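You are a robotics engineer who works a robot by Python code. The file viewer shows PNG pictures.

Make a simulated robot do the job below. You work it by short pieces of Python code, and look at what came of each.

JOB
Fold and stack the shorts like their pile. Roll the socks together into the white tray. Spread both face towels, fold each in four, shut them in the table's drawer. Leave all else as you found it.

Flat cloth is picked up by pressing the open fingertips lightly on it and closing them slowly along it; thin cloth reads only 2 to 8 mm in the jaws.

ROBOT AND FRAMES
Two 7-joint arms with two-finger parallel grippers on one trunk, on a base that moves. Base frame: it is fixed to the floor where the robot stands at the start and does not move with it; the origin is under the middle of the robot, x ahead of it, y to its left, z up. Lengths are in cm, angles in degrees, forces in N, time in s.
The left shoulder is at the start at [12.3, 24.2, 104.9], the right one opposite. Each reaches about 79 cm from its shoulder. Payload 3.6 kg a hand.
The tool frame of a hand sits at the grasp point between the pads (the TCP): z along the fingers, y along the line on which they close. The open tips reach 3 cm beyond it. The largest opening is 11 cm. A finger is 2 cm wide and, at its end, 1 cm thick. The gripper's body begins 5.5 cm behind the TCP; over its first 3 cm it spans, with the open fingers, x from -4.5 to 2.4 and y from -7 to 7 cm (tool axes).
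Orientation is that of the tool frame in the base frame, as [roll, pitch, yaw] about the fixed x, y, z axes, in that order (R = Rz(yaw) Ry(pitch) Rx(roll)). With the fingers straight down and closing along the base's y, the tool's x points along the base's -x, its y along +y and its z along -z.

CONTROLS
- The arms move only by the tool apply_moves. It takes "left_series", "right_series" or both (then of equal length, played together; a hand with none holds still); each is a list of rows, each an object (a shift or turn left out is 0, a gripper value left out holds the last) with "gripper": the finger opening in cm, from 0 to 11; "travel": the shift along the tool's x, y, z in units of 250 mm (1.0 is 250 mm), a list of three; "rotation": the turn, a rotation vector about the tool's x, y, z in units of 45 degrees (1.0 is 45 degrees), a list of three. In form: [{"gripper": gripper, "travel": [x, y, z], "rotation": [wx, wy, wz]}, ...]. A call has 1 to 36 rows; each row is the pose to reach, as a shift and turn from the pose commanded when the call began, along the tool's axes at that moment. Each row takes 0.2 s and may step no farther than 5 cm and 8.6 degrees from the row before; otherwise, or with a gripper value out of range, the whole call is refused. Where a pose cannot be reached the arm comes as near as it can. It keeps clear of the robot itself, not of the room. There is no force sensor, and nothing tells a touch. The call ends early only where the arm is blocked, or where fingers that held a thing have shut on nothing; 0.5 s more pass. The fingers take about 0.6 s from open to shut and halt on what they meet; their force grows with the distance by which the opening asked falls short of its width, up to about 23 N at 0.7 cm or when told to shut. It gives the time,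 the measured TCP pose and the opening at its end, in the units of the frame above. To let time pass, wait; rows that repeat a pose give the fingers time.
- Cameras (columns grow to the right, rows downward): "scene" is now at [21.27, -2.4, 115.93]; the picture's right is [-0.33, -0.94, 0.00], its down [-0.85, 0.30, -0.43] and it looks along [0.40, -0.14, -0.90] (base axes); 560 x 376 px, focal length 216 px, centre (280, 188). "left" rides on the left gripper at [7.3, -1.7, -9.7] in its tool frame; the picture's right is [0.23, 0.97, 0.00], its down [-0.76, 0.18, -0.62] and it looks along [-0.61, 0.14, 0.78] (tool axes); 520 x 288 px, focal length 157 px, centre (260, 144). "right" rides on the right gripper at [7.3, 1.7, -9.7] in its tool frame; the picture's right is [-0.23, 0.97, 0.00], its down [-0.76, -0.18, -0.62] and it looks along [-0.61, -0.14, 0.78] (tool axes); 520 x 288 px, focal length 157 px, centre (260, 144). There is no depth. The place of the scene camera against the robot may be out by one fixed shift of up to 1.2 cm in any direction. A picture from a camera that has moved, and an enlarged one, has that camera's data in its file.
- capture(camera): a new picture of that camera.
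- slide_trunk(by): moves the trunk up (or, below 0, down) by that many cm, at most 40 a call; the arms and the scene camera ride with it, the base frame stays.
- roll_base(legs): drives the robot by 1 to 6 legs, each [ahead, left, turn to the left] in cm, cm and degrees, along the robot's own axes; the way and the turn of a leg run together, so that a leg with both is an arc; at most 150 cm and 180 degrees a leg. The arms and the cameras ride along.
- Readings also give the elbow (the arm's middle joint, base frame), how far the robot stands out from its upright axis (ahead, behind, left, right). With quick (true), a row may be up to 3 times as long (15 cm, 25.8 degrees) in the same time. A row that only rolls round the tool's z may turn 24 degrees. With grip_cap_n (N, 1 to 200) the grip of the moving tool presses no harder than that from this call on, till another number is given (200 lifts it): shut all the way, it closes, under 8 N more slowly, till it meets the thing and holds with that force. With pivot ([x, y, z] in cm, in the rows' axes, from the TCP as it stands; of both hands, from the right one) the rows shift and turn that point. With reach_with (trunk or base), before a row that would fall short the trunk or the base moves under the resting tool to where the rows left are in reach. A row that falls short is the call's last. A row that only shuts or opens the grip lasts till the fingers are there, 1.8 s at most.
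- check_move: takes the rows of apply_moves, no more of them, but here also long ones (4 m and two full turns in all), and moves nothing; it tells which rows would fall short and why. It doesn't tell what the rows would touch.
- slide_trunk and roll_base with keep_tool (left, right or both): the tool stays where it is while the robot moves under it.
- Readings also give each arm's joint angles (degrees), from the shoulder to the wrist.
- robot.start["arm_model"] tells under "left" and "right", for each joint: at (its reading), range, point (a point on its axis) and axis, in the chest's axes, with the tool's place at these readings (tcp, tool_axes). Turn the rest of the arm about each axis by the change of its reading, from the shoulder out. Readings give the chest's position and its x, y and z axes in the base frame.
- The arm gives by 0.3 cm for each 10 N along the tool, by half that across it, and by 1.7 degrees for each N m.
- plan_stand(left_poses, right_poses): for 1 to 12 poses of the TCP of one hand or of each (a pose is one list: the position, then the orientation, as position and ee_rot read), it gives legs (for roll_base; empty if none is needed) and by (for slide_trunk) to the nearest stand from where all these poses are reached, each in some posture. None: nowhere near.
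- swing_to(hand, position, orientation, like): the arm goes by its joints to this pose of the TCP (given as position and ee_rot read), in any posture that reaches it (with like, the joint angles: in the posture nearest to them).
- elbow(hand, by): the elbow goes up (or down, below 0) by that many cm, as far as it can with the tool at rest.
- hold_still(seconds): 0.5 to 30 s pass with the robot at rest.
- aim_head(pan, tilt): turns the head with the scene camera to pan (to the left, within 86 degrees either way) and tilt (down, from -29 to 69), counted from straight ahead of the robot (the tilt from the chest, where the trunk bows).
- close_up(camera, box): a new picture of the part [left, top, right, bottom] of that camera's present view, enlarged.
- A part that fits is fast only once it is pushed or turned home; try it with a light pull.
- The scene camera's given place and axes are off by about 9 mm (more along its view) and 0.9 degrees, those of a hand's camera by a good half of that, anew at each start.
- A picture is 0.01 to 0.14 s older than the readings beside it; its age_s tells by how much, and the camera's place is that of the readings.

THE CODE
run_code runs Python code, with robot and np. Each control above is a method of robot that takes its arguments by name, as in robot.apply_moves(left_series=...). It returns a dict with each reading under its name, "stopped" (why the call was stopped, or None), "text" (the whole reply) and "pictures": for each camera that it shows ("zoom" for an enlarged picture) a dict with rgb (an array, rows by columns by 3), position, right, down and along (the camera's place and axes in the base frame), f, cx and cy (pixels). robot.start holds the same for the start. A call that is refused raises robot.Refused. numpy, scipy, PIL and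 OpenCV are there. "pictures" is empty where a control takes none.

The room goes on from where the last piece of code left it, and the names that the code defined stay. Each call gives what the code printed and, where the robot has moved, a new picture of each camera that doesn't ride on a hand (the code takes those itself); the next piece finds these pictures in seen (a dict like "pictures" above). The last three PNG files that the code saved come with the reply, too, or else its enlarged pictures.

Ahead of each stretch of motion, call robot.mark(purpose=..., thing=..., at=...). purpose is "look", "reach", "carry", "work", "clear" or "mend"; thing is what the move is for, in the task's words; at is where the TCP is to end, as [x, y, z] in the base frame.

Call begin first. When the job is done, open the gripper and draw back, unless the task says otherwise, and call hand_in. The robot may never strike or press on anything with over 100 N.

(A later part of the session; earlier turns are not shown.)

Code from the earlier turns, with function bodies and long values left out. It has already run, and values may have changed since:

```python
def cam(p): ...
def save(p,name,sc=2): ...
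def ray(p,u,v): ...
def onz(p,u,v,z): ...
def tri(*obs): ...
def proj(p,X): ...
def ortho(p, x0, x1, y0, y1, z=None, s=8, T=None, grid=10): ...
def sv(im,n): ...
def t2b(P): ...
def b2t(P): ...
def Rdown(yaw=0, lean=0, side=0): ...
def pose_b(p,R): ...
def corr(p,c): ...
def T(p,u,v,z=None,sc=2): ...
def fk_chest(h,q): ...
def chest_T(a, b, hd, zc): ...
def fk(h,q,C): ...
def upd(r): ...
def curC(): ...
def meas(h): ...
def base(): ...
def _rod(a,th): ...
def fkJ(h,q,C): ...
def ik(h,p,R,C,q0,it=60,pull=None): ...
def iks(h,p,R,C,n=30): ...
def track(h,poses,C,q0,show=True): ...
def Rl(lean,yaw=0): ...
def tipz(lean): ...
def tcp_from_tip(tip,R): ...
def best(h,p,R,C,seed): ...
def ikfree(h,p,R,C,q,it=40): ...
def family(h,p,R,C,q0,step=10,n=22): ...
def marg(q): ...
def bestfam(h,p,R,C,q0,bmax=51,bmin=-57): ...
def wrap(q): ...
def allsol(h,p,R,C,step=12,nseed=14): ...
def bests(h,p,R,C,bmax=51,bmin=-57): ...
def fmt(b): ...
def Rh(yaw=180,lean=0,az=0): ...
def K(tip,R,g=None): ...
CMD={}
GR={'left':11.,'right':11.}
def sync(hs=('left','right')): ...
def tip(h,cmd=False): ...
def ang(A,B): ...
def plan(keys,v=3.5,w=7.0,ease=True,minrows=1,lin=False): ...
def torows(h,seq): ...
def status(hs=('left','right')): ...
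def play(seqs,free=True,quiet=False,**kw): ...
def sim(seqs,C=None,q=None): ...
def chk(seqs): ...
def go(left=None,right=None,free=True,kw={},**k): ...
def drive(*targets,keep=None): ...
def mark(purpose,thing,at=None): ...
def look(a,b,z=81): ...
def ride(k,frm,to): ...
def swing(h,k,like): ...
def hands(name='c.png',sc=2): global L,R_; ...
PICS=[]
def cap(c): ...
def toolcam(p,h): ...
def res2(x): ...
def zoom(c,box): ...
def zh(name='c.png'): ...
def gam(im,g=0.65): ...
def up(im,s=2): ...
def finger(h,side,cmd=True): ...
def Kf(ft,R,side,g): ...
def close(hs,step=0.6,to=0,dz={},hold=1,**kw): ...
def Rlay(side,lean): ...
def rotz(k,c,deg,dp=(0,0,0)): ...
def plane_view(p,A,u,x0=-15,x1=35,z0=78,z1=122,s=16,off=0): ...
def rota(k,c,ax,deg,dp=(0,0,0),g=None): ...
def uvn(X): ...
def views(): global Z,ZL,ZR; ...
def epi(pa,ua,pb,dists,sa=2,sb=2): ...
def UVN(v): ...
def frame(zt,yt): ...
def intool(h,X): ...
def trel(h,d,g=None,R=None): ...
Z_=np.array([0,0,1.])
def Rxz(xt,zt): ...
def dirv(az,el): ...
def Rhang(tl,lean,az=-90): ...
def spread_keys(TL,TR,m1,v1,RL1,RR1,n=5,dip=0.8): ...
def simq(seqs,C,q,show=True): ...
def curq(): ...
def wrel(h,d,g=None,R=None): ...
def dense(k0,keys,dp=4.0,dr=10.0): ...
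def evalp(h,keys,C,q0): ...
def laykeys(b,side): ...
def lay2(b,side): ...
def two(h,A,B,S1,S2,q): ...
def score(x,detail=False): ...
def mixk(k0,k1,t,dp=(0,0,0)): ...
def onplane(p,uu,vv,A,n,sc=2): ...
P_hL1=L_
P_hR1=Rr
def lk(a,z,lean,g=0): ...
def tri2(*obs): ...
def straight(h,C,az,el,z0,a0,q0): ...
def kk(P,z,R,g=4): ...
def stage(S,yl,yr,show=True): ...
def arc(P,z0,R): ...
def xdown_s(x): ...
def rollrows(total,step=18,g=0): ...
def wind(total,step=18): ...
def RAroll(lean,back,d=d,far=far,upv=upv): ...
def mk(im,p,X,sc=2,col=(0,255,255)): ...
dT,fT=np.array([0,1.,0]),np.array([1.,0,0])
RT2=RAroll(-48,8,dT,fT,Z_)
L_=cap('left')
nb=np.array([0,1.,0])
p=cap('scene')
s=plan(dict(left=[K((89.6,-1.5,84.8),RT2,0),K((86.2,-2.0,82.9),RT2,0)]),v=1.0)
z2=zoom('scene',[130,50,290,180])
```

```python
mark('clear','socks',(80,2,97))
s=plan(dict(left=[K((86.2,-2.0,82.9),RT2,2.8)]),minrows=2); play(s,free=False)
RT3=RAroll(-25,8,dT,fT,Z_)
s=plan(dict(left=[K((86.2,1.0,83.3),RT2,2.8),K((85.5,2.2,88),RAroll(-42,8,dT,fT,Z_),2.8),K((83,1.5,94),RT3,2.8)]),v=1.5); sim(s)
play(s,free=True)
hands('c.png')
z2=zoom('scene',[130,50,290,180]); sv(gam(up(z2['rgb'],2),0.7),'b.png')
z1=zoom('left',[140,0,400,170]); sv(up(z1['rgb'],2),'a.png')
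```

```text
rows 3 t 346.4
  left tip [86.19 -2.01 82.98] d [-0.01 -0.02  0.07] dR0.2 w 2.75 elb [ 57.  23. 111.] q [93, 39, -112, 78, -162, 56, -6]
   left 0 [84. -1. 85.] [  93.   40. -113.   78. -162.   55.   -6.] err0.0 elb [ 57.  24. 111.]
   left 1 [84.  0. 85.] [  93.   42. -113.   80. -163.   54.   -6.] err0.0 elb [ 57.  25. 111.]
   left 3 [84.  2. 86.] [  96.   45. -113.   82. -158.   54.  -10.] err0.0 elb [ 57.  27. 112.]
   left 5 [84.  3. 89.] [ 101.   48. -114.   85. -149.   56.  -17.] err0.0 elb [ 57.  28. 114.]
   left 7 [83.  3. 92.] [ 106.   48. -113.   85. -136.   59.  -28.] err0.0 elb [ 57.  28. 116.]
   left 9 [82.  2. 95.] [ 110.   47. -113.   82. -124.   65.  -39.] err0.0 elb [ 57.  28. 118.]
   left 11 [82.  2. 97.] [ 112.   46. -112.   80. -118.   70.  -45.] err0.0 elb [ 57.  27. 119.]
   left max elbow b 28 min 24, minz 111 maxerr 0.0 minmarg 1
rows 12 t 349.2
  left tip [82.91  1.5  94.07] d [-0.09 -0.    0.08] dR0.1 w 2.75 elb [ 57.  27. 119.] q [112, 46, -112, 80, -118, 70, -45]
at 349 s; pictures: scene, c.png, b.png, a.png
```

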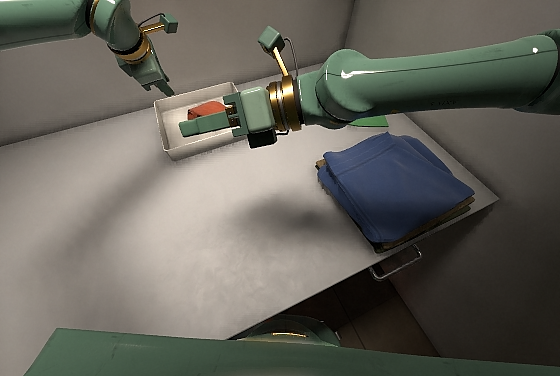

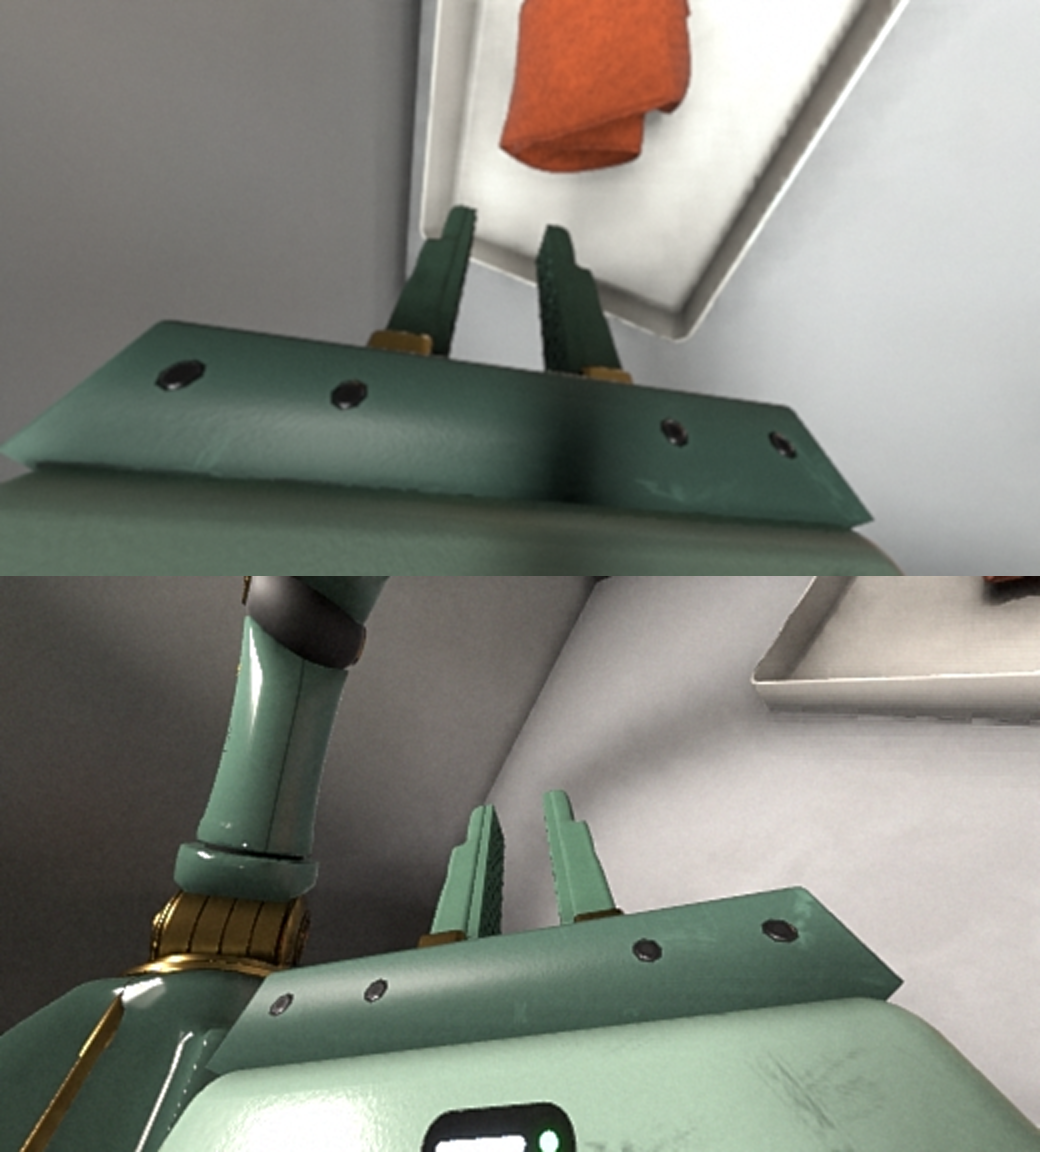

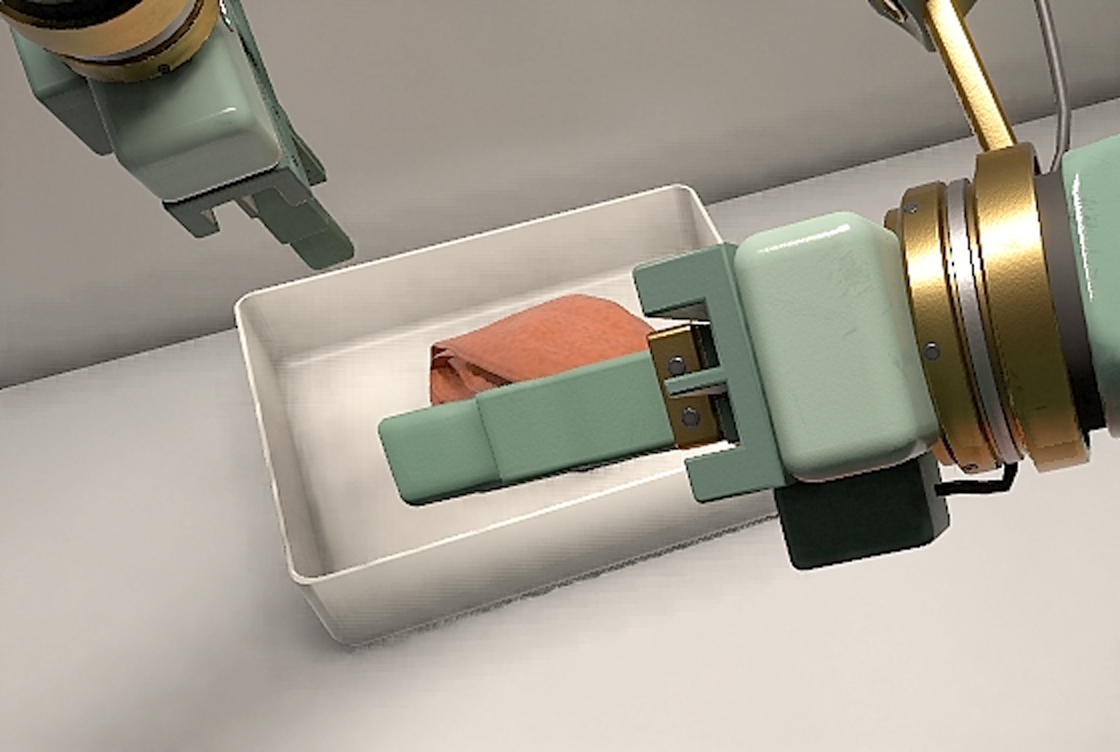

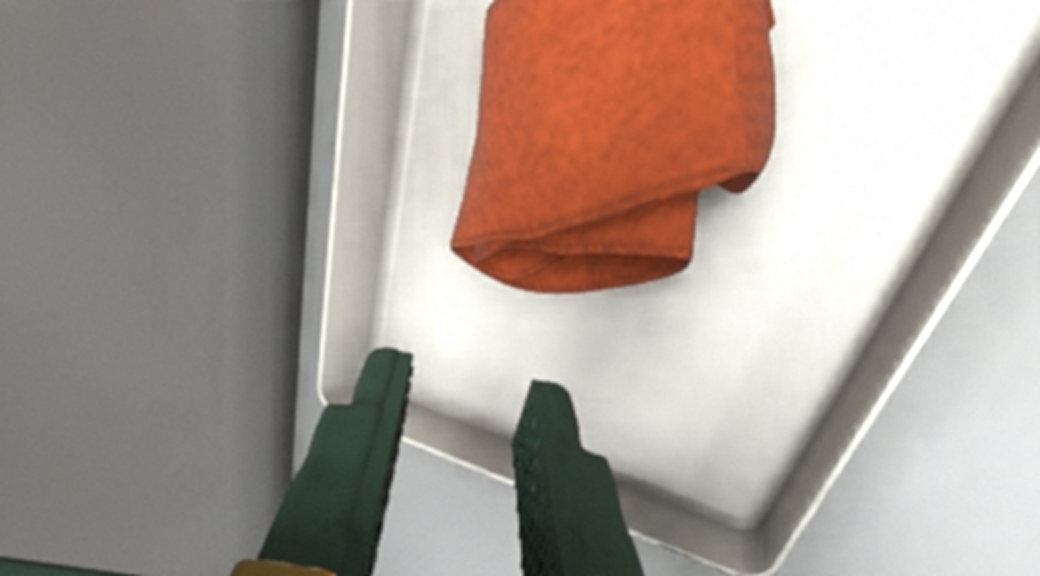

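```python
print(len(PICS),type(PICS[-1]), PICS[-1].keys() if isinstance(PICS[-1],dict) else [type(x) for x in PICS[-1]])
ims=[ortho(x,50,100,-68,-15,z=81,s=10,T=t2b,grid=5) for x in (P_hR1,P_hL1)]
sv(np.hstack(ims),'a.png')
sv(up(P_hR1['rgb'][0:180,140:290],5),'b.png')
sv(up(P_hL1['rgb'][0:100,110:220],6),'c.png')
```

```text
176 <class 'dict'> dict_keys(['position', 'right', 'down', 'along', 'f', 'cx', 'cy', 'age_s', 'rgb', 'raw', 'cam', 't'])
at 349 s; pictures: a.png, b.png, c.png
```

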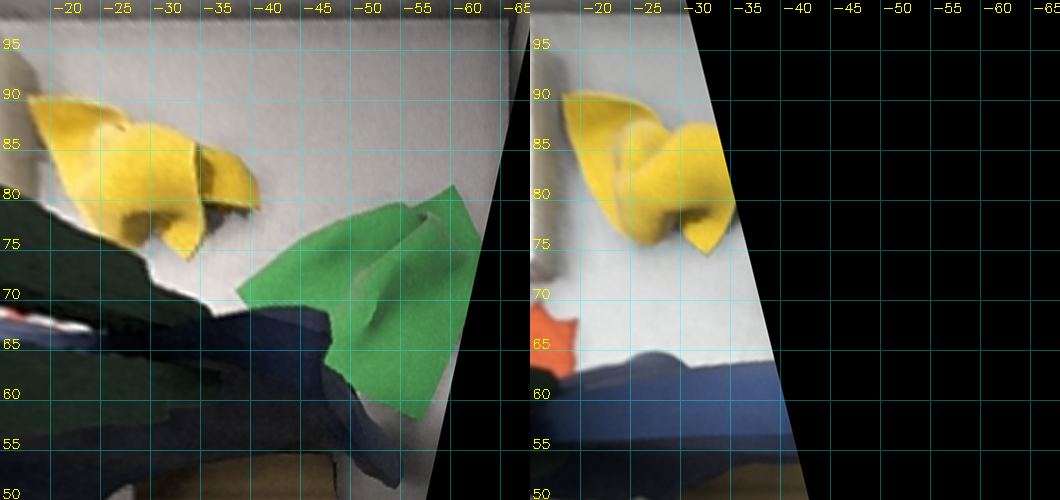

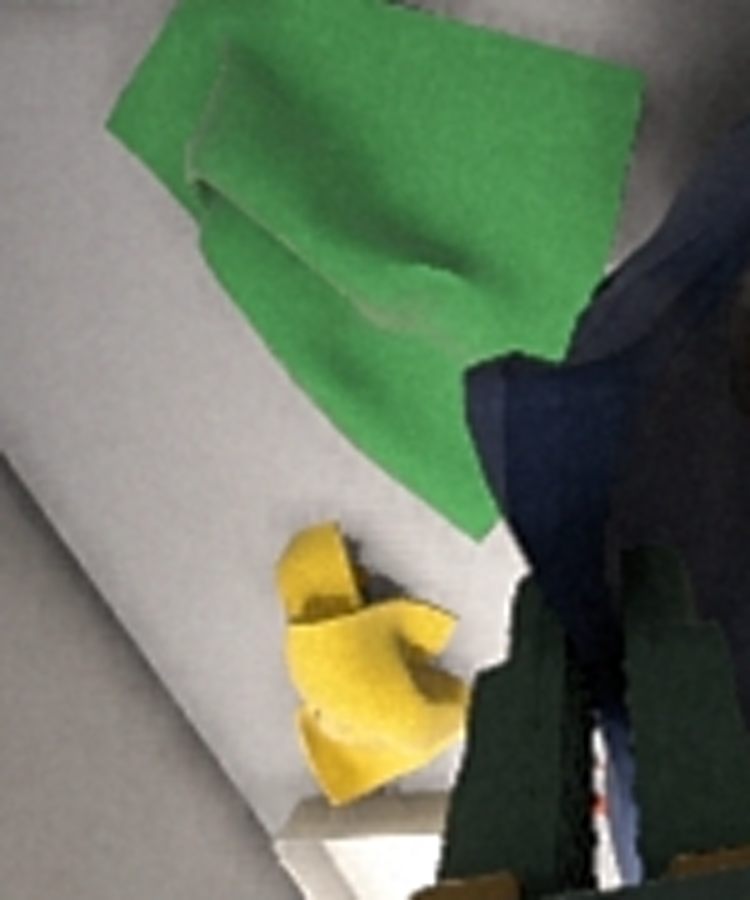

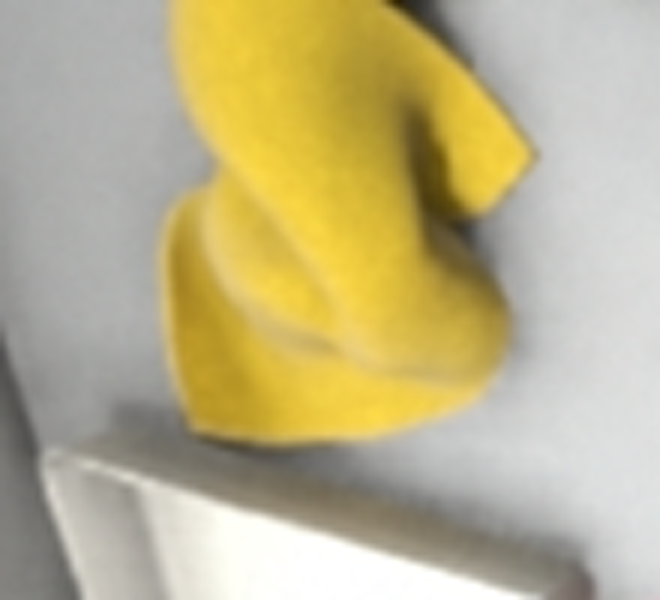

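```python
C=curC()
for q_ in ([60,25,-70,120,95,-45,-20],[55,20,-70,115,80,-30,0],[60,15,-75,118,80,-35,-10],[50,25,-60,125,80,-45,-10]):
    f=fk('right',np.array(q_,float),C); z=f[1][:,2]
    print(q_,np.round(f[0]),'az %.0f el %.0f'%(np.degrees(np.arctan2(z[1],z[0])),np.degrees(np.arcsin(z[2]))),'x',np.round(f[1][:,0],2),'elb',np.round(f[2][3]),'wr',np.round(f[2][5]))
qa=curq()['right']; qb=np.array([66,28,-68,128,85,-45,-10.])
for t in np.linspace(0,1,6):
    f=fk('right',qa+(qb-qa)*t,C); z=f[1][:,2]
    print('%.1f'%t,np.round(f[0]),'az %.0f el %.0f'%(np.degrees(np.arctan2(z[1],z[0])),np.degrees(np.arcsin(z[2]))),'x',np.round(f[1][:,0],2),'elb',np.round(f[2][3]),'wr',np.round(f[2][5]))
print(b2t(np.array(cap('scene')['position'])))
```

```text
[60, 25, -70, 120, 95, -45, -20] [43. -4. 98.] az 73 el -18 x [ 0.01 -0.33 -0.95] elb [ 20. -43.  97.] wr [ 38. -22. 104.]
[55, 20, -70, 115, 80, -30, 0] [47. -2. 99.] az 63 el -7 x [-0.25 -0.01 -0.97] elb [ 20. -41.  94.] wr [ 39. -19. 101.]
[60, 15, -75, 118, 80, -35, -10] [ 43.   3. 100.] az 72 el -10 x [ 0.02 -0.19 -0.98] elb [ 23. -39.  96.] wr [ 37. -15. 104.]
[50, 25, -60, 125, 80, -45, -10] [ 44.  -6. 100.] az 62 el -12 x [ 0.01 -0.24 -0.97] elb [ 17. -42.  94.] wr [ 35. -23. 104.]
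0.0 [ 51.  -5. 107.] az 68 el -14 x [ 0.65 -0.06  0.75] elb [ 27. -45. 116.] wr [ 44. -22. 111.]
0.2 [ 47.  -3. 106.] az 75 el -13 x [-0.05  0.24  0.97] elb [ 26. -45. 113.] wr [ 42. -21. 111.]
0.4 [ 44.  -3. 106.] az 79 el -13 x [-0.76  0.29  0.59] elb [ 25. -46. 109.] wr [ 40. -21. 110.]
0.6 [ 42.  -3. 105.] az 79 el -14 x [-0.97  0.15 -0.18] elb [ 24. -46. 106.] wr [ 39. -21. 110.]
0.8 [ 42.  -4. 104.] az 74 el -16 x [-0.57 -0.09 -0.82] elb [ 22. -46. 103.] wr [ 37. -22. 109.]
1.0 [ 43.  -6. 103.] az 66 el -18 x [ 0.14 -0.38 -0.91] elb [ 20. -45. 100.] wr [ 35. -22. 109.]
[ 24.19  -5.3  127.84]
at 349 s; pictures: none, as the robot has not moved
```

```python
qb=np.array([66,28,-68,128,85,-45,-10.]); fb=fk('right',qb,C)
mark('clear','socks',fb[0])
swing('right',(fb[0],fb[1],2.1),qb)
p=cap('scene'); save(p,'a.png',2)
zs=zoom('scene',[175,80,245,140]); save(zs,'b.png',2)
ZT1=zoom('scene',[235,65,400,145]); save(ZT1,'c.png',2)
```

```text
None
  right tip [ 43.7   -3.21 102.44] d [-0.05  0.03 -0.04] dR0.2 w 2.07 elb [ 21. -47. 102.] q [71, 30, -74, 128, 83, -39, -9]
at 352 s; pictures: scene, a.png, b.png, c.png
```

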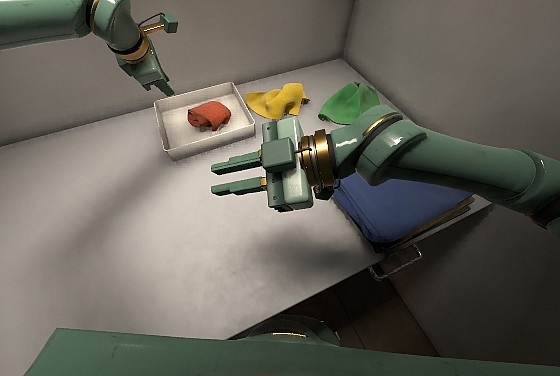

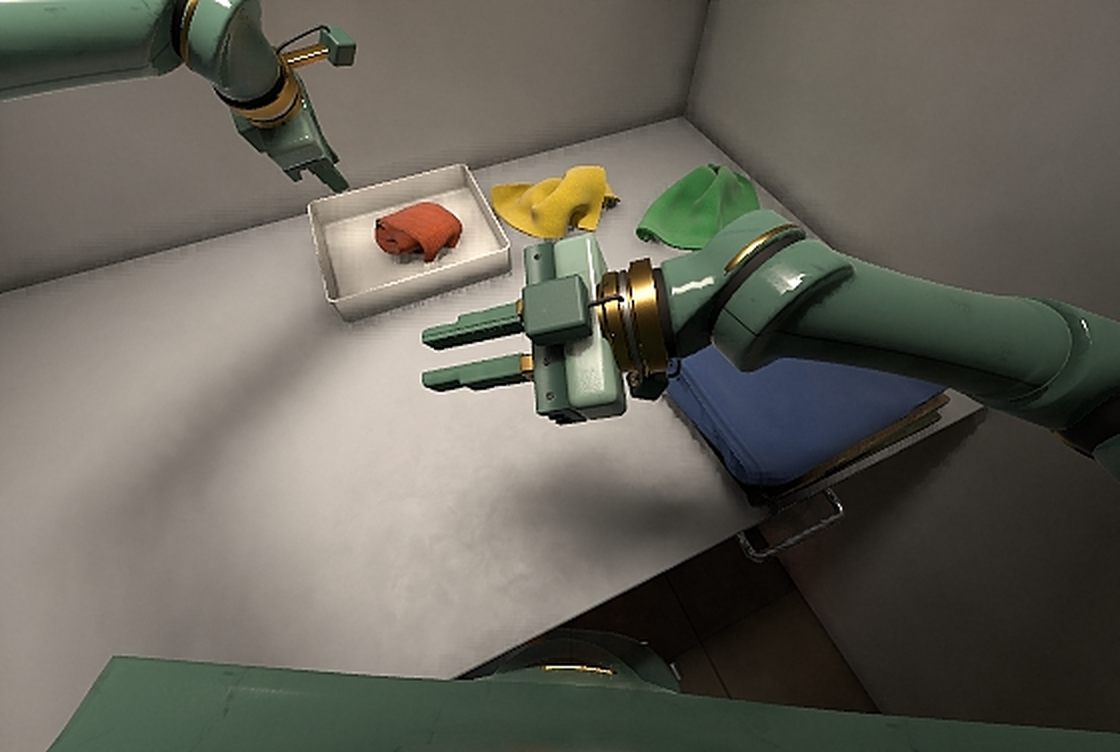

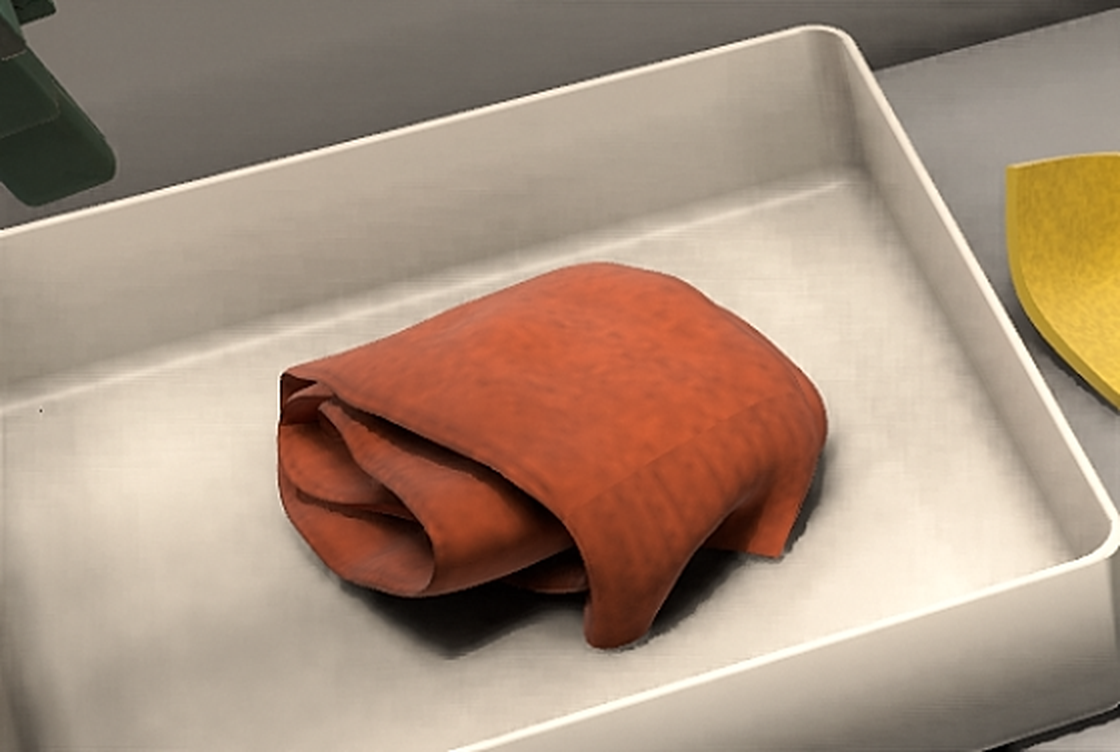

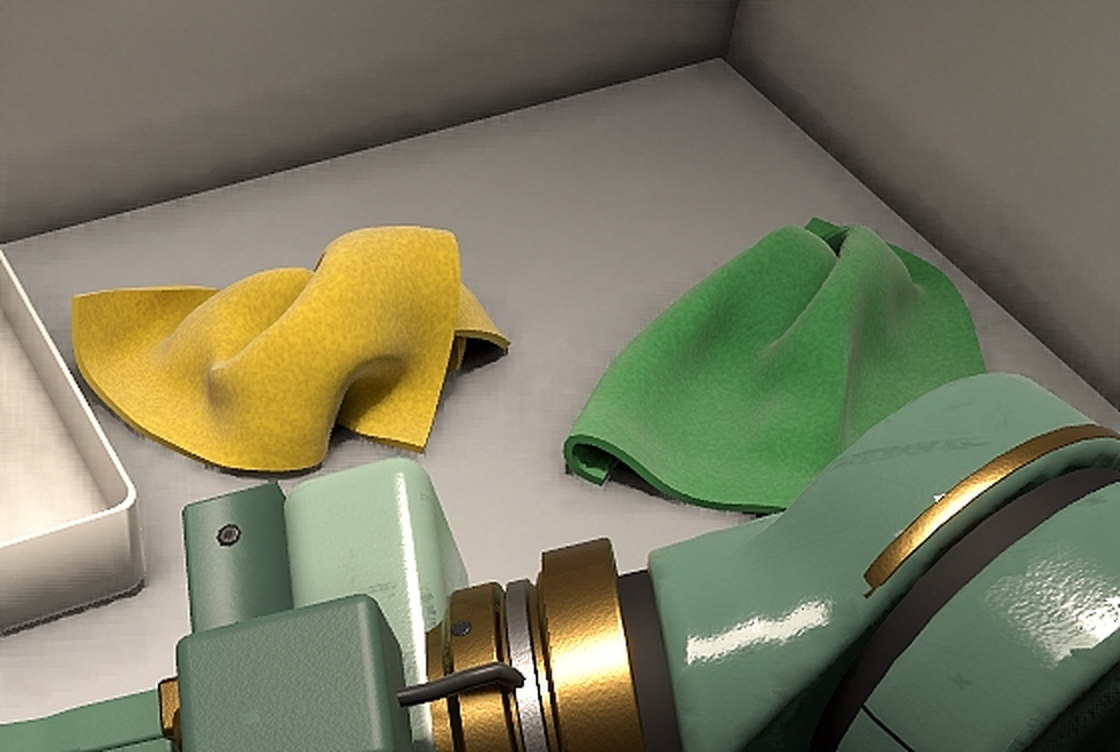

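```python
z1=zoom('left',[140,0,400,170]); L_=cap('left')
print('far-left top',tri2((z1,452,247),(zs,283,374)))
print('inner near-left',tri2((z1,690,262),(zs,435,570)))
print('cuff left',tri2((z1,745,190),(zs,610,645)))
print('cuff right',T(zs,783,556,80.7),'right side',T(zs,826,420,83),'top',T(zs,600,264,85))
sv(np.hstack([ortho(zs,72,96,-18,6,z=83,s=22,T=t2b,grid=2),ortho(L_,72,96,-18,6,z=83,s=22,T=t2b,grid=2)]),'a.png')
```

```text
far-left top (array([89.1 , -0.59, 82.78]), array([0.44, 0.44]))
inner near-left (array([79.39, -2.59, 83.47]), array([0.45, 0.45]))
cuff left (array([78.6 , -5.57, 80.44]), array([0.7, 0.7]))
cuff right [ 79.7  -11.07  80.7 ] right side [ 81.31 -13.16  83.  ] top [86.75 -9.33 85.  ]
at 352 s; pictures: a.png
```

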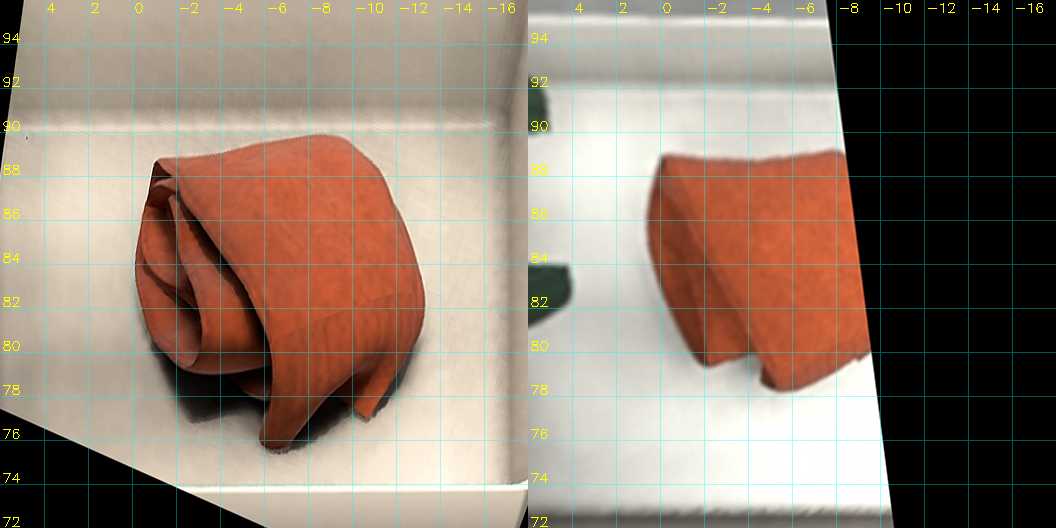

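```python
print('Y1',T(ZT1,425,450,80.4),'Y0',T(ZT1,75,297,82),'Y2',T(ZT1,510,345,80.5),'G1',T(ZT1,605,482,80.4))
print('Y1',tri2((ZT1,425,448),(P_hL1,2*(110+538/6),2*(152/6)),(P_hR1,2*(140+457/5),2*(620/5))))
print('Y0',tri2((ZT1,75,297),(P_hL1,2*(110+192/6),2*(432/6)),(P_hR1,2*(140+335/5),2*(803/5))))
print('Ytop',tri2((ZT1,455,235),(P_hR1,2*(140+290/5),2*(625/5))))
print('Y2',tri2((ZT1,510,345),(P_hR1,2*(140+335/5),2*(523/5))))
q0=curq()
for S in [tuple(base()),(10,-3,-30),(10,-7,-30),(10,-5,-40)]:
    C=chest_T(*S,115.6)
    for lean in (15,30,40):
        R_=Rh(65,lean,-45)
        e=evalp('left',[K((76,-32,90),R_,5),K((76,-32,80.5),R_,5)],C,q0['left'])
        print(S,lean,'err%.1f m%.0f'%(e['err'],e['marg']),np.round(e['q']),'R elb',np.round(fk('right',q0['right'],C)[2][3]))
```

```text
Y1 [ 74.57 -33.16  80.4 ] Y0 [ 90.57 -21.06  82.  ] Y2 [ 79.85 -40.54  80.5 ] G1 [ 69.06 -39.93  80.4 ]
Y1 (array([ 74.51, -33.02,  80.5 ]), array([0.12, 0.31, 0.26]))
Y0 (array([ 87.75, -20.27,  83.87]), array([0.15, 0.48, 0.43]))
Ytop (array([ 81.24, -37.61,  86.42]), array([0.02, 0.02]))
Y2 (array([ 79.79, -40.61,  80.39]), array([0.13, 0.13]))
(np.float64(7.900972426723848), np.float64(1.7496098742718247), np.float64(-27.2)) 15 err6.5 m16 [  87.   -6.  -95.   18. -102.   60.  -83.] R elb [ 21. -47. 102.]
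(np.float64(7.900972426723848), np.float64(1.7496098742718247), np.float64(-27.2)) 30 err2.1 m14 [  88.   -9. -112.   22.  -98.   46.  -63.] R elb [ 21. -47. 102.]
(np.float64(7.900972426723848), np.float64(1.7496098742718247), np.float64(-27.2)) 40 err0.0 m14 [  83.   -9.  -99.   20. -114.   39.  -59.] R elb [ 21. -47. 102.]
(10, -3, -30) 15 err0.9 m4 [  90.   -5. -111.   20.  -96.   68.  -78.] R elb [ 20. -52. 102.]
(10, -3, -30) 30 err0.0 m33 [  90.   10. -106.   51. -119.   52.  -46.] R elb [ 20. -52. 102.]
(10, -3, -30) 40 err0.0 m26 [  89.   15. -107.   62. -138.   44.  -25.] R elb [ 20. -52. 102.]
(10, -7, -30) 15 err0.0 m29 [  92.    6. -107.   38. -105.   68.  -70.] R elb [ 20. -56. 102.]
(10, -7, -30) 30 err0.0 m36 [  92.   18. -108.   64. -123.   51.  -40.] R elb [ 20. -56. 102.]
(10, -7, -30) 40 err0.0 m22 [  90.   23. -108.   73. -142.   45.  -20.] R elb [ 20. -56. 102.]
(10, -5, -40) 15 err0.0 m36 [  95.   24. -109.   56. -108.   66.  -57.] R elb [ 12. -55. 102.]
(10, -5, -40) 30 err0.0 m35 [  94.   32. -110.   75. -129.   52.  -30.] R elb [ 12. -55. 102.]
(10, -5, -40) 40 err0.0 m15 [  91.   36. -110.   83. -149.   48.  -12.] R elb [ 12. -55. 102.]
at 352 s; pictures: none, as the robot has not moved
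```

```python
Y1=np.array([74.5,-33.0]); e1=dirv(-39,0)[:2]; e2=dirv(51,0)[:2]
mark('reach','face towels',(76,-31,93))
drive((10,-5,-38))
RY=Rh(141,15,-39)
c0=Y1+2.0*e1+2.9*e2
s=plan(dict(left=[K((c0[0]-2.0,c0[1]+1.5,90),RY,4.2)]),v=2.5); sim(s)
play(s)
hands('c.png')
ZT2=zoom('scene',[190,60,350,170]); save(ZT2,'b.png',2)
z1=zoom('left',[160,0,360,150]); save(z1,'a.png',2)
```

```text
base [ 10.25  -4.6  -37.8 ] None [69.0, 28.0, 52.0, 44.0]
   left 0 [ 82. -19.  97.] [ 112.   45. -111.   80. -119.   71.  -42.] err0.0 elb [ 63.  11. 119.]
   left 1 [ 82. -20.  96.] [ 111.   43. -111.   79. -119.   72.  -37.] err0.0 elb [ 63.  10. 119.]
   left 3 [ 80. -22.  95.] [ 109.   39. -109.   76. -119.   75.  -23.] err0.0 elb [ 63.   7. 118.]
   left 5 [ 79. -25.  95.] [ 107.   35. -107.   73. -118.   78.  -10.] err0.0 elb [ 63.   5. 118.]
   left 6 [ 78. -26.  94.] [ 106.   33. -106.   71. -118.   79.   -4.] err0.0 elb [ 62.   3. 117.]
   left 8 [ 76. -29.  93.] [ 103.   28. -104.   67. -117.   81.    8.] err0.0 elb [ 62.   1. 116.]
   left 10 [ 75. -30.  93.] [ 102.   26. -102.   64. -116.   81.   16.] err0.0 elb [ 62.  -0. 116.]
   left max elbow b 11 min -0, minz 116 maxerr 0.0 minmarg 36
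rows 11 t 356.9
  left tip [ 75.83 -30.46  90.  ] d [-0.04  0.06  0.  ] dR0.3 w 4.18 elb [ 62.   0. 116.] q [102, 26, -102, 65, -117, 82, 16]
at 357 s; pictures: scene, c.png, b.png, a.png
```

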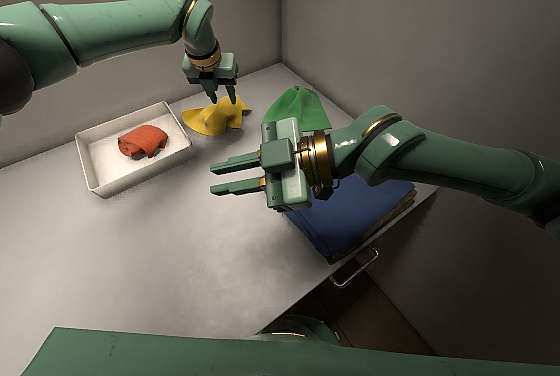

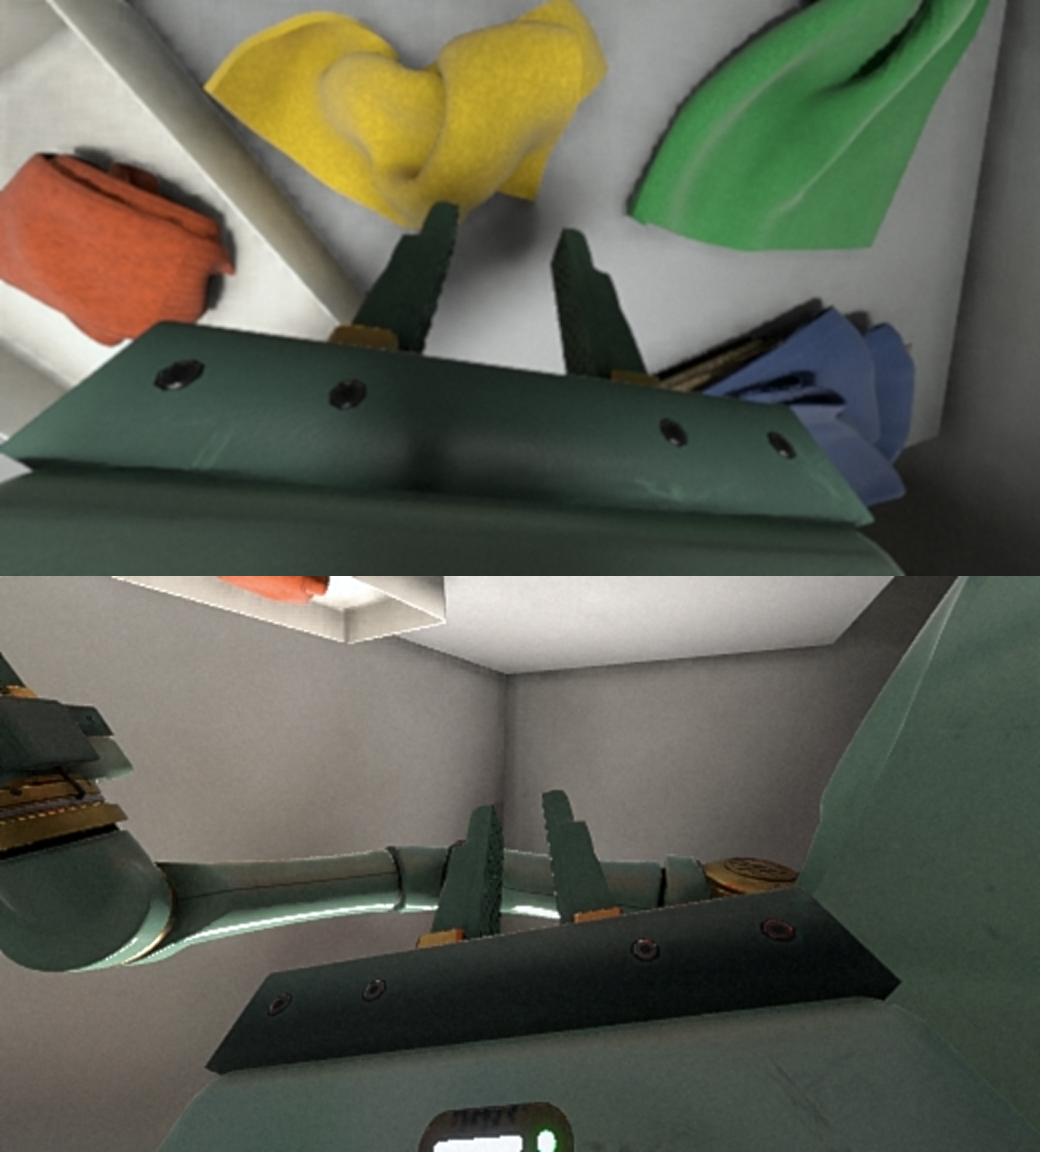

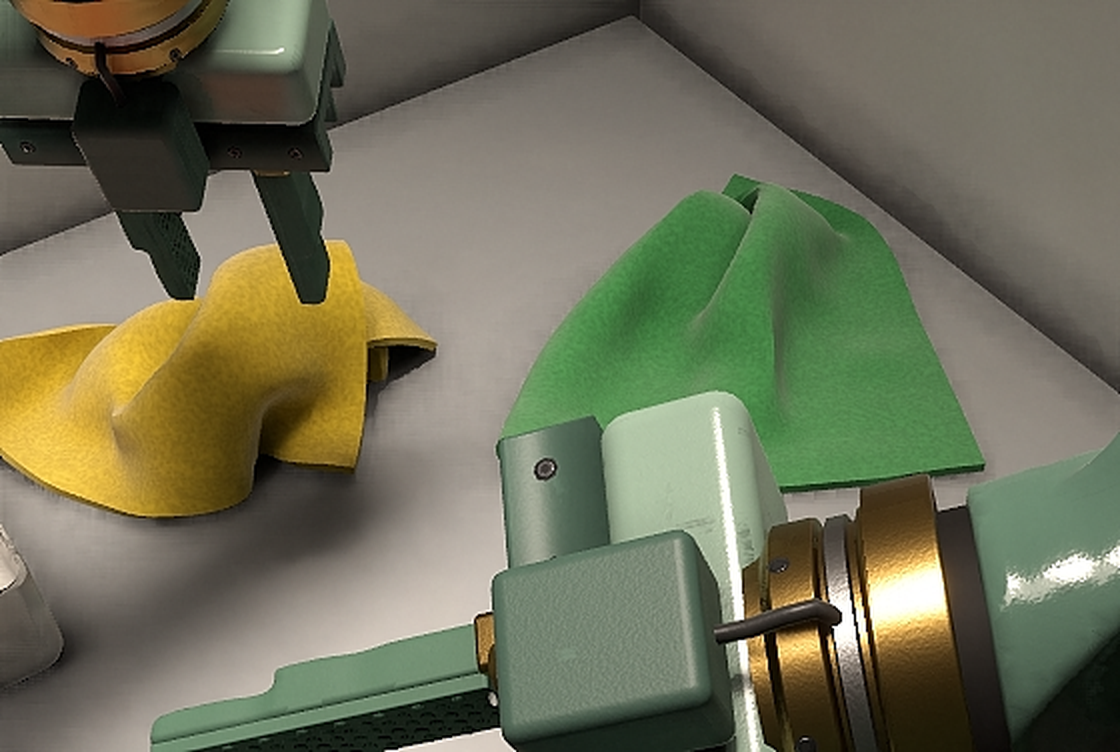

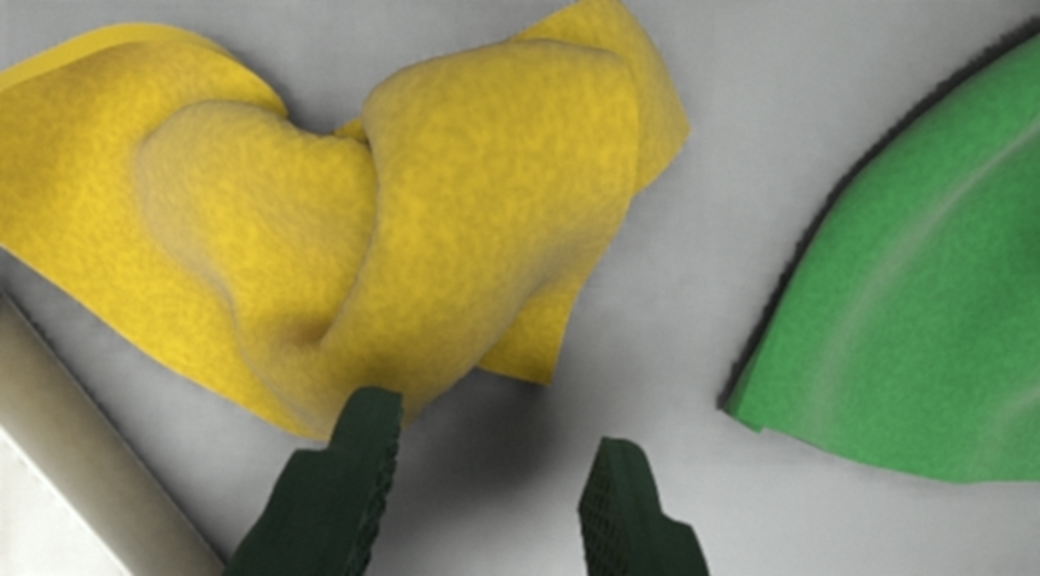

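```python
print('corner',tri2((z1,550,384),(ZT2,355,469)))
print('left edge',T(z1,478,368,80.6),T(ZT2,272,459,80.6))
print('bulge edge',[T(z1,u_,v_,83) for u_,v_ in [(410,422),(450,388),(500,335),(530,298),(570,275)]])
print('G0',T(ZT2,984,467,80.5), 'Gfar',T(ZT2,735,177,80.5))
L_=cap('left'); print('G0 left cam',T(L_,871,246,80.5))
sv(np.hstack([ortho(ZT2,68,92,-44,-18,z=80.8,s=20,T=t2b,grid=2),ortho(z1,68,92,-44,-18,z=80.8,s=20,T=t2b,grid=2)]),'a.png')
```

```text
corner (array([ 74.69, -32.8 ,  80.47]), array([0.36, 0.36]))
left edge [ 76.5  -30.38  80.6 ] [ 77.24 -30.28  80.6 ]
bulge edge [array([ 76.27, -27.73,  83.  ]), array([ 76.63, -29.43,  83.  ]), array([ 77.34, -31.6 ,  83.  ]), array([ 77.88, -32.91,  83.  ]), array([ 77.92, -34.28,  83.  ])]
G0 [ 58.34 -56.85  80.5 ] Gfar [ 82.63 -60.65  80.5 ]
G0 left cam [ 59.23 -55.08  80.5 ]
at 357 s; pictures: a.png
```

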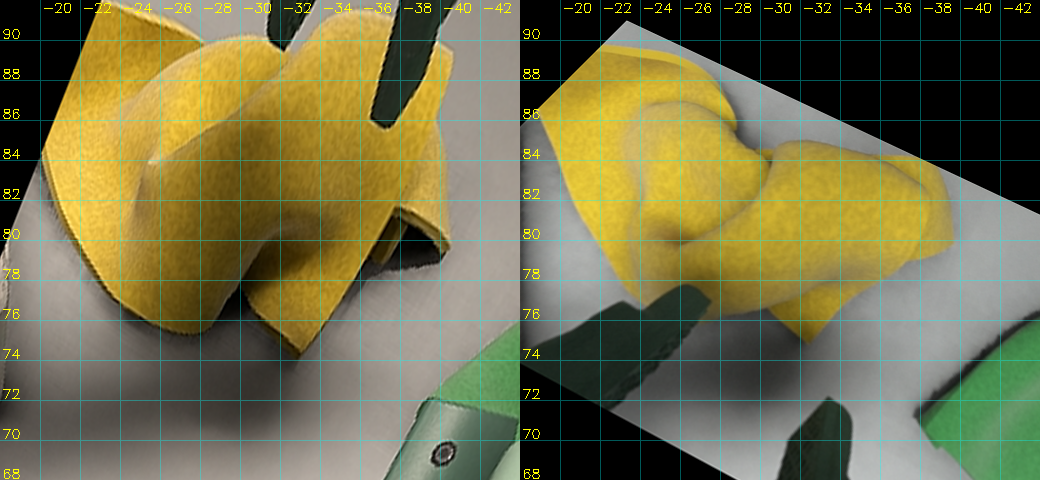

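```python
RY=Rh(185,38,5); zt=RY[:,2]
gY=np.array([77.5,-32.4,80.5])
mark('reach','face towels',gY-3*zt)
s=plan(dict(left=[K(gY-4.5*zt+np.array([-0.5,0,0]),RY,5.2),K(gY,RY,5.2)]),v=1.6,w=8); sim(s)
play(s,free=False)
z1=zoom('left',[160,20,360,170]); save(z1,'a.png',2)
ZT2=zoom('scene',[170,60,300,160]); save(ZT2,'b.png',2)
```

```text
left 0 [ 75. -30.  93.] [ 102.   26. -102.   67. -119.   81.   22.] err0.0 elb [ 62.   0. 115.]
   left 1 [ 74. -31.  92.] [ 101.   25. -103.   70. -124.   80.   33.] err0.0 elb [ 61.  -0. 115.]
   left 3 [ 73. -32.  90.] [ 100.   21. -107.   72. -136.   82.   56.] err0.0 elb [ 61.  -3. 114.]
   left 5 [ 72. -33.  88.] [  98.   15. -110.   69. -146.   87.   74.] err0.0 elb [ 59.  -5. 113.]
   left 6 [ 72. -33.  87.] [  96.   12. -112.   65. -149.   90.   81.] err0.0 elb [ 58.  -7. 112.]
   left 8 [ 74. -33.  84.] [  93.   10. -112.   59. -149.   87.   81.] err0.0 elb [ 58.  -7. 110.]
   left 10 [ 76. -33.  83.] [  91.    9. -111.   52. -149.   83.   79.] err0.0 elb [ 57.  -8. 109.]
   left max elbow b 0 min -8, minz 109 maxerr 0.0 minmarg 14
rows 11 t 359.5
  left tip [ 77.63 -32.36  80.58] d [0.12 0.03 0.08] dR0.3 w 5.2 elb [ 57.  -8. 110.] q [92, 9, -114, 53, -145, 81, 80]
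at 360 s; pictures: scene, a.png, b.png
```

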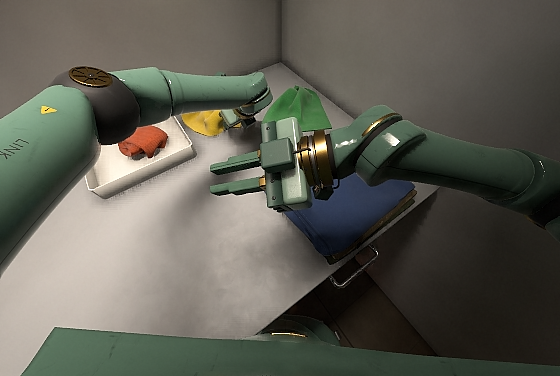

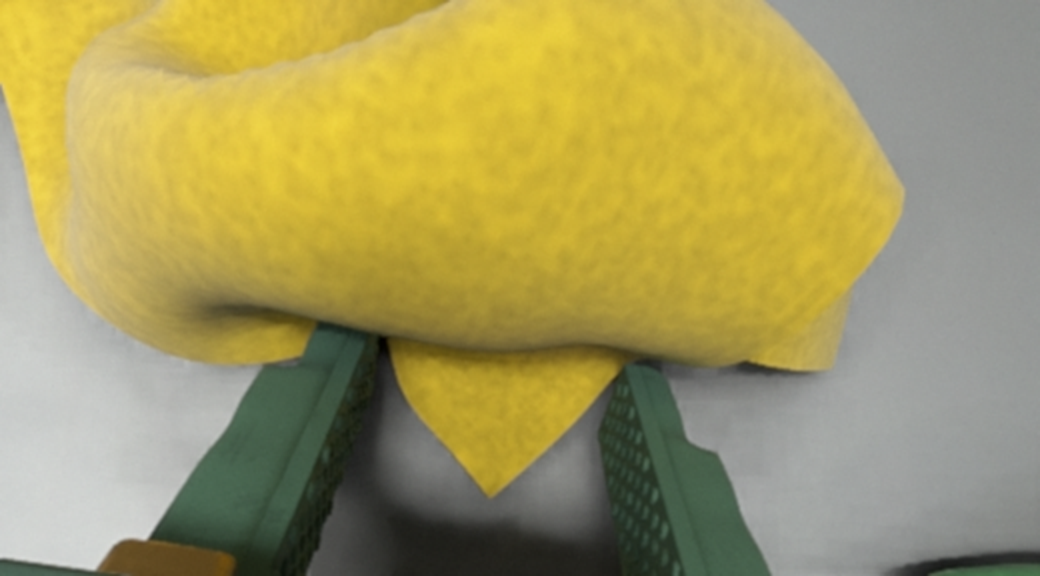

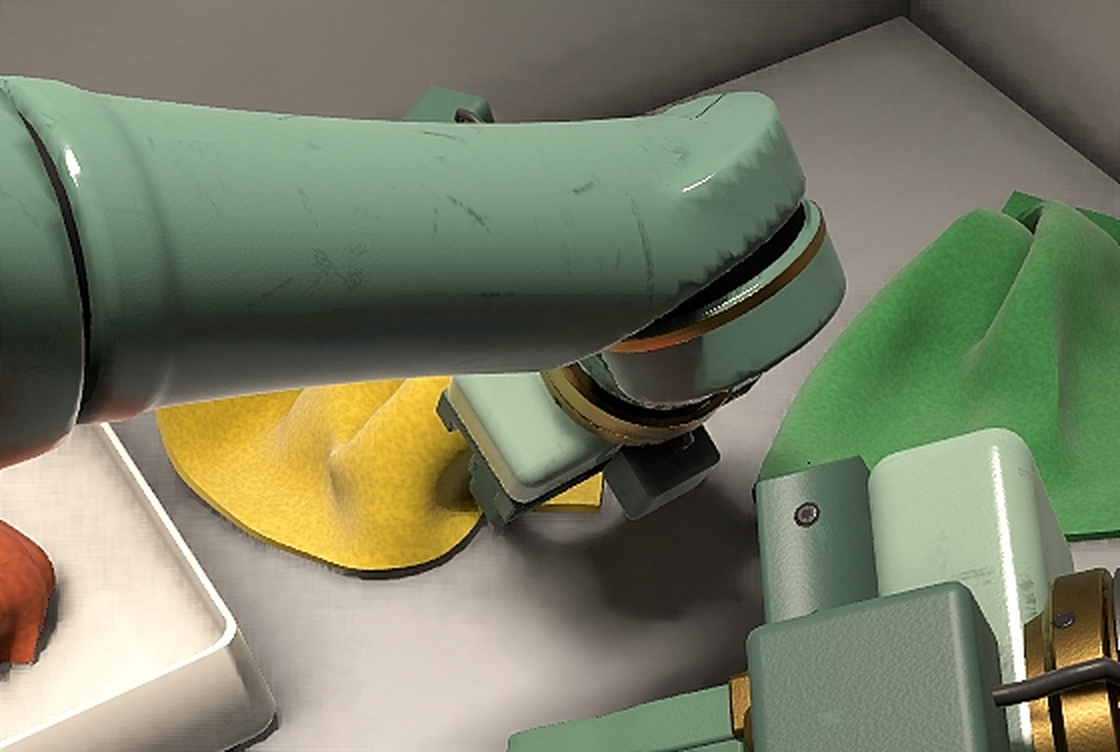

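```python
mark('work','face towels',gY-3*zt)
g2=gY+np.array([0.4,0,-0.15])
s=plan(dict(left=[K(g2,RY,4.6),K(g2,RY,0)]),minrows=7,ease=False,lin=True); print([round(float(x[2]),1) for x in s['left']])
play(s,free=False)
z1=zoom('left',[160,20,360,170]); save(z1,'a.png',2)
```

```text
[4.5, 3.7, 3.0, 2.2, 1.5, 0.7, 0.0]
rows 7 t 367.0
  left tip [ 77.95 -32.37  80.4 ] d [0.04 0.02 0.05] dR0.3 w 0.88 elb [ 57.  -8. 109.] q [92, 8, -114, 51, -145, 80, 79]
at 367 s; pictures: scene, a.png
```

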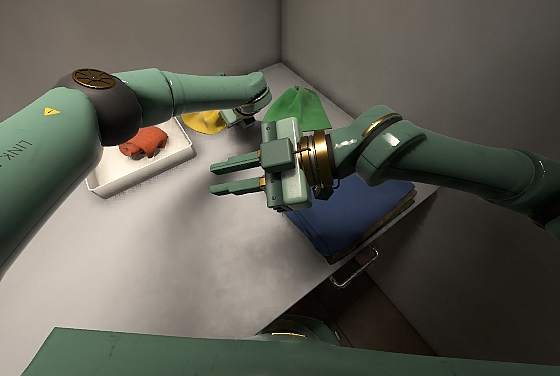

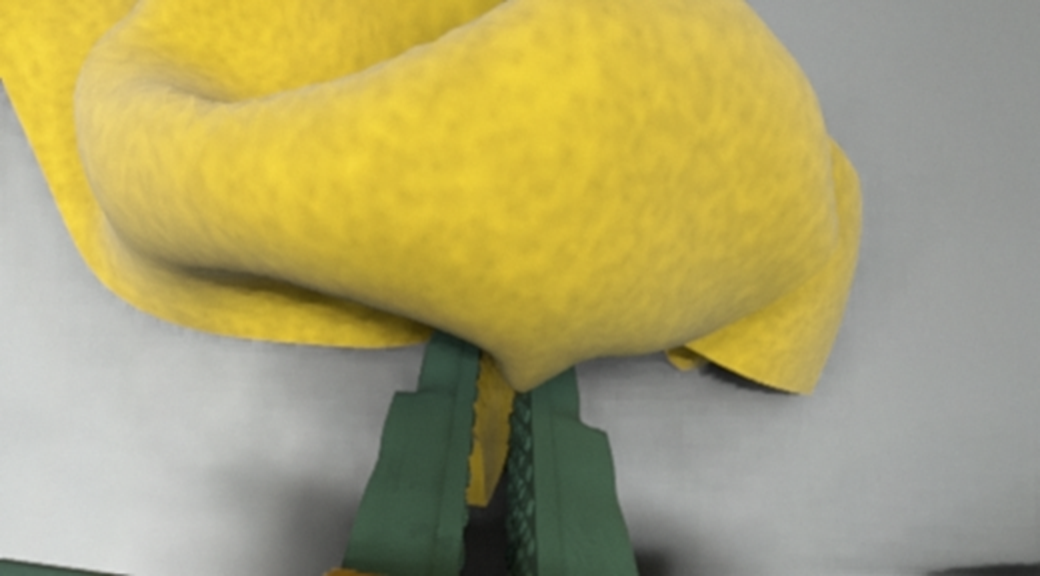

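```python
import time
r=robot.capture(camera='scene'); upd(r); status(); print(base(), GR, CMD['left'][0])
RYh=Rh(150,20,-10)
s=plan(dict(left=[K((76,-32,92),Rh(180,30,0),0),K((70,-29,110),Rh(165,22,-5),0),K((61,-17,118),RYh,0),K((58,-6,119),RYh,0)]),v=2.4,w=6)
sim(s); chk(s)
```

```text
  left tip [ 77.95 -32.37  80.4 ] d [0.04 0.02 0.05] dR0.3 w 0.88 elb [ 57.  -8. 109.] q [92, 8, -114, 51, -145, 80, 79]
  right tip [ 44.33 -16.49 102.44] d [-0.01  0.04  0.01] dR0.1 w 2.07 elb [ 14. -55. 102.] q [71, 30, -74, 128, 83, -39, -8]
[ 10.25  -4.6  -37.8 ] {'left': 0.0, 'right': 2.1} [ 76.06 -32.56  82.71]
   left 0 [ 76. -33.  84.] [  93.    9. -114.   53. -144.   81.   79.] err0.0 elb [ 57.  -8. 110.]
   left 4 [ 75. -32.  93.] [ 104.   16. -111.   66. -137.   88.   69.] err0.0 elb [ 60.  -5. 116.]
   left 8 [ 73. -31. 102.] [ 115.   20. -109.   72. -128.   96.   56.] err0.0 elb [ 60.  -3. 122.]
   left 13 [ 69. -29. 113.] [ 129.   23. -107.   77. -119.  107.   40.] err0.0 elb [ 58.   0. 129.]
   left 17 [ 64. -24. 118.] [ 139.   31. -106.   92. -116.  114.   34.] err0.0 elb [ 58.   6. 132.]
   left 21 [ 59. -15. 121.] [ 149.   43. -105.  109. -112.  120.   28.] err0.0 elb [ 57.  14. 133.]
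   left 26 [ 57.  -6. 122.] [ 161.   58. -107.  123. -112.  129.   22.] err0.0 elb [ 55.  23. 131.]
   left max elbow b 23 min -8, minz 110 maxerr 0.0 minmarg 9
every row is in reach
at 367 s; pictures: scene
```

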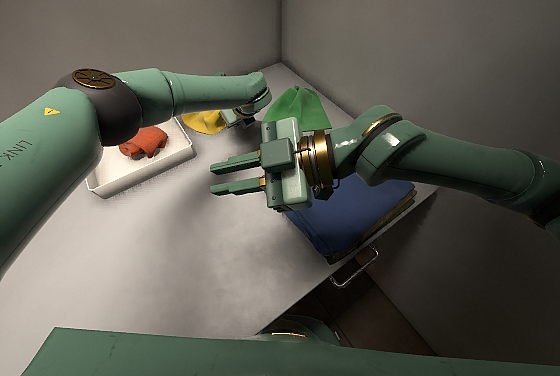

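```python
s=plan(dict(left=[K((76,-32,92),Rh(180,30,0),0),K((70,-30,110),Rh(165,22,-5),0),K((63,-22,118),RYh,0),K((60,-12,118.5),RYh,0)]),v=2.2,w=6)
mark('carry','face towels',(60,-12,121))
play(s)
p=cap('scene'); save(p,'a.png',2)
hands('c.png')
```

```text
rows 27 t 373.0
  left tip [ 59.99 -12.02 118.54] d [-0.02 -0.03  0.04] dR0.2 w 0.85 elb [ 56.  17. 133.] q [153, 48, -106, 114, -112, 124, 26]
at 373 s; pictures: scene, a.png, c.png
```

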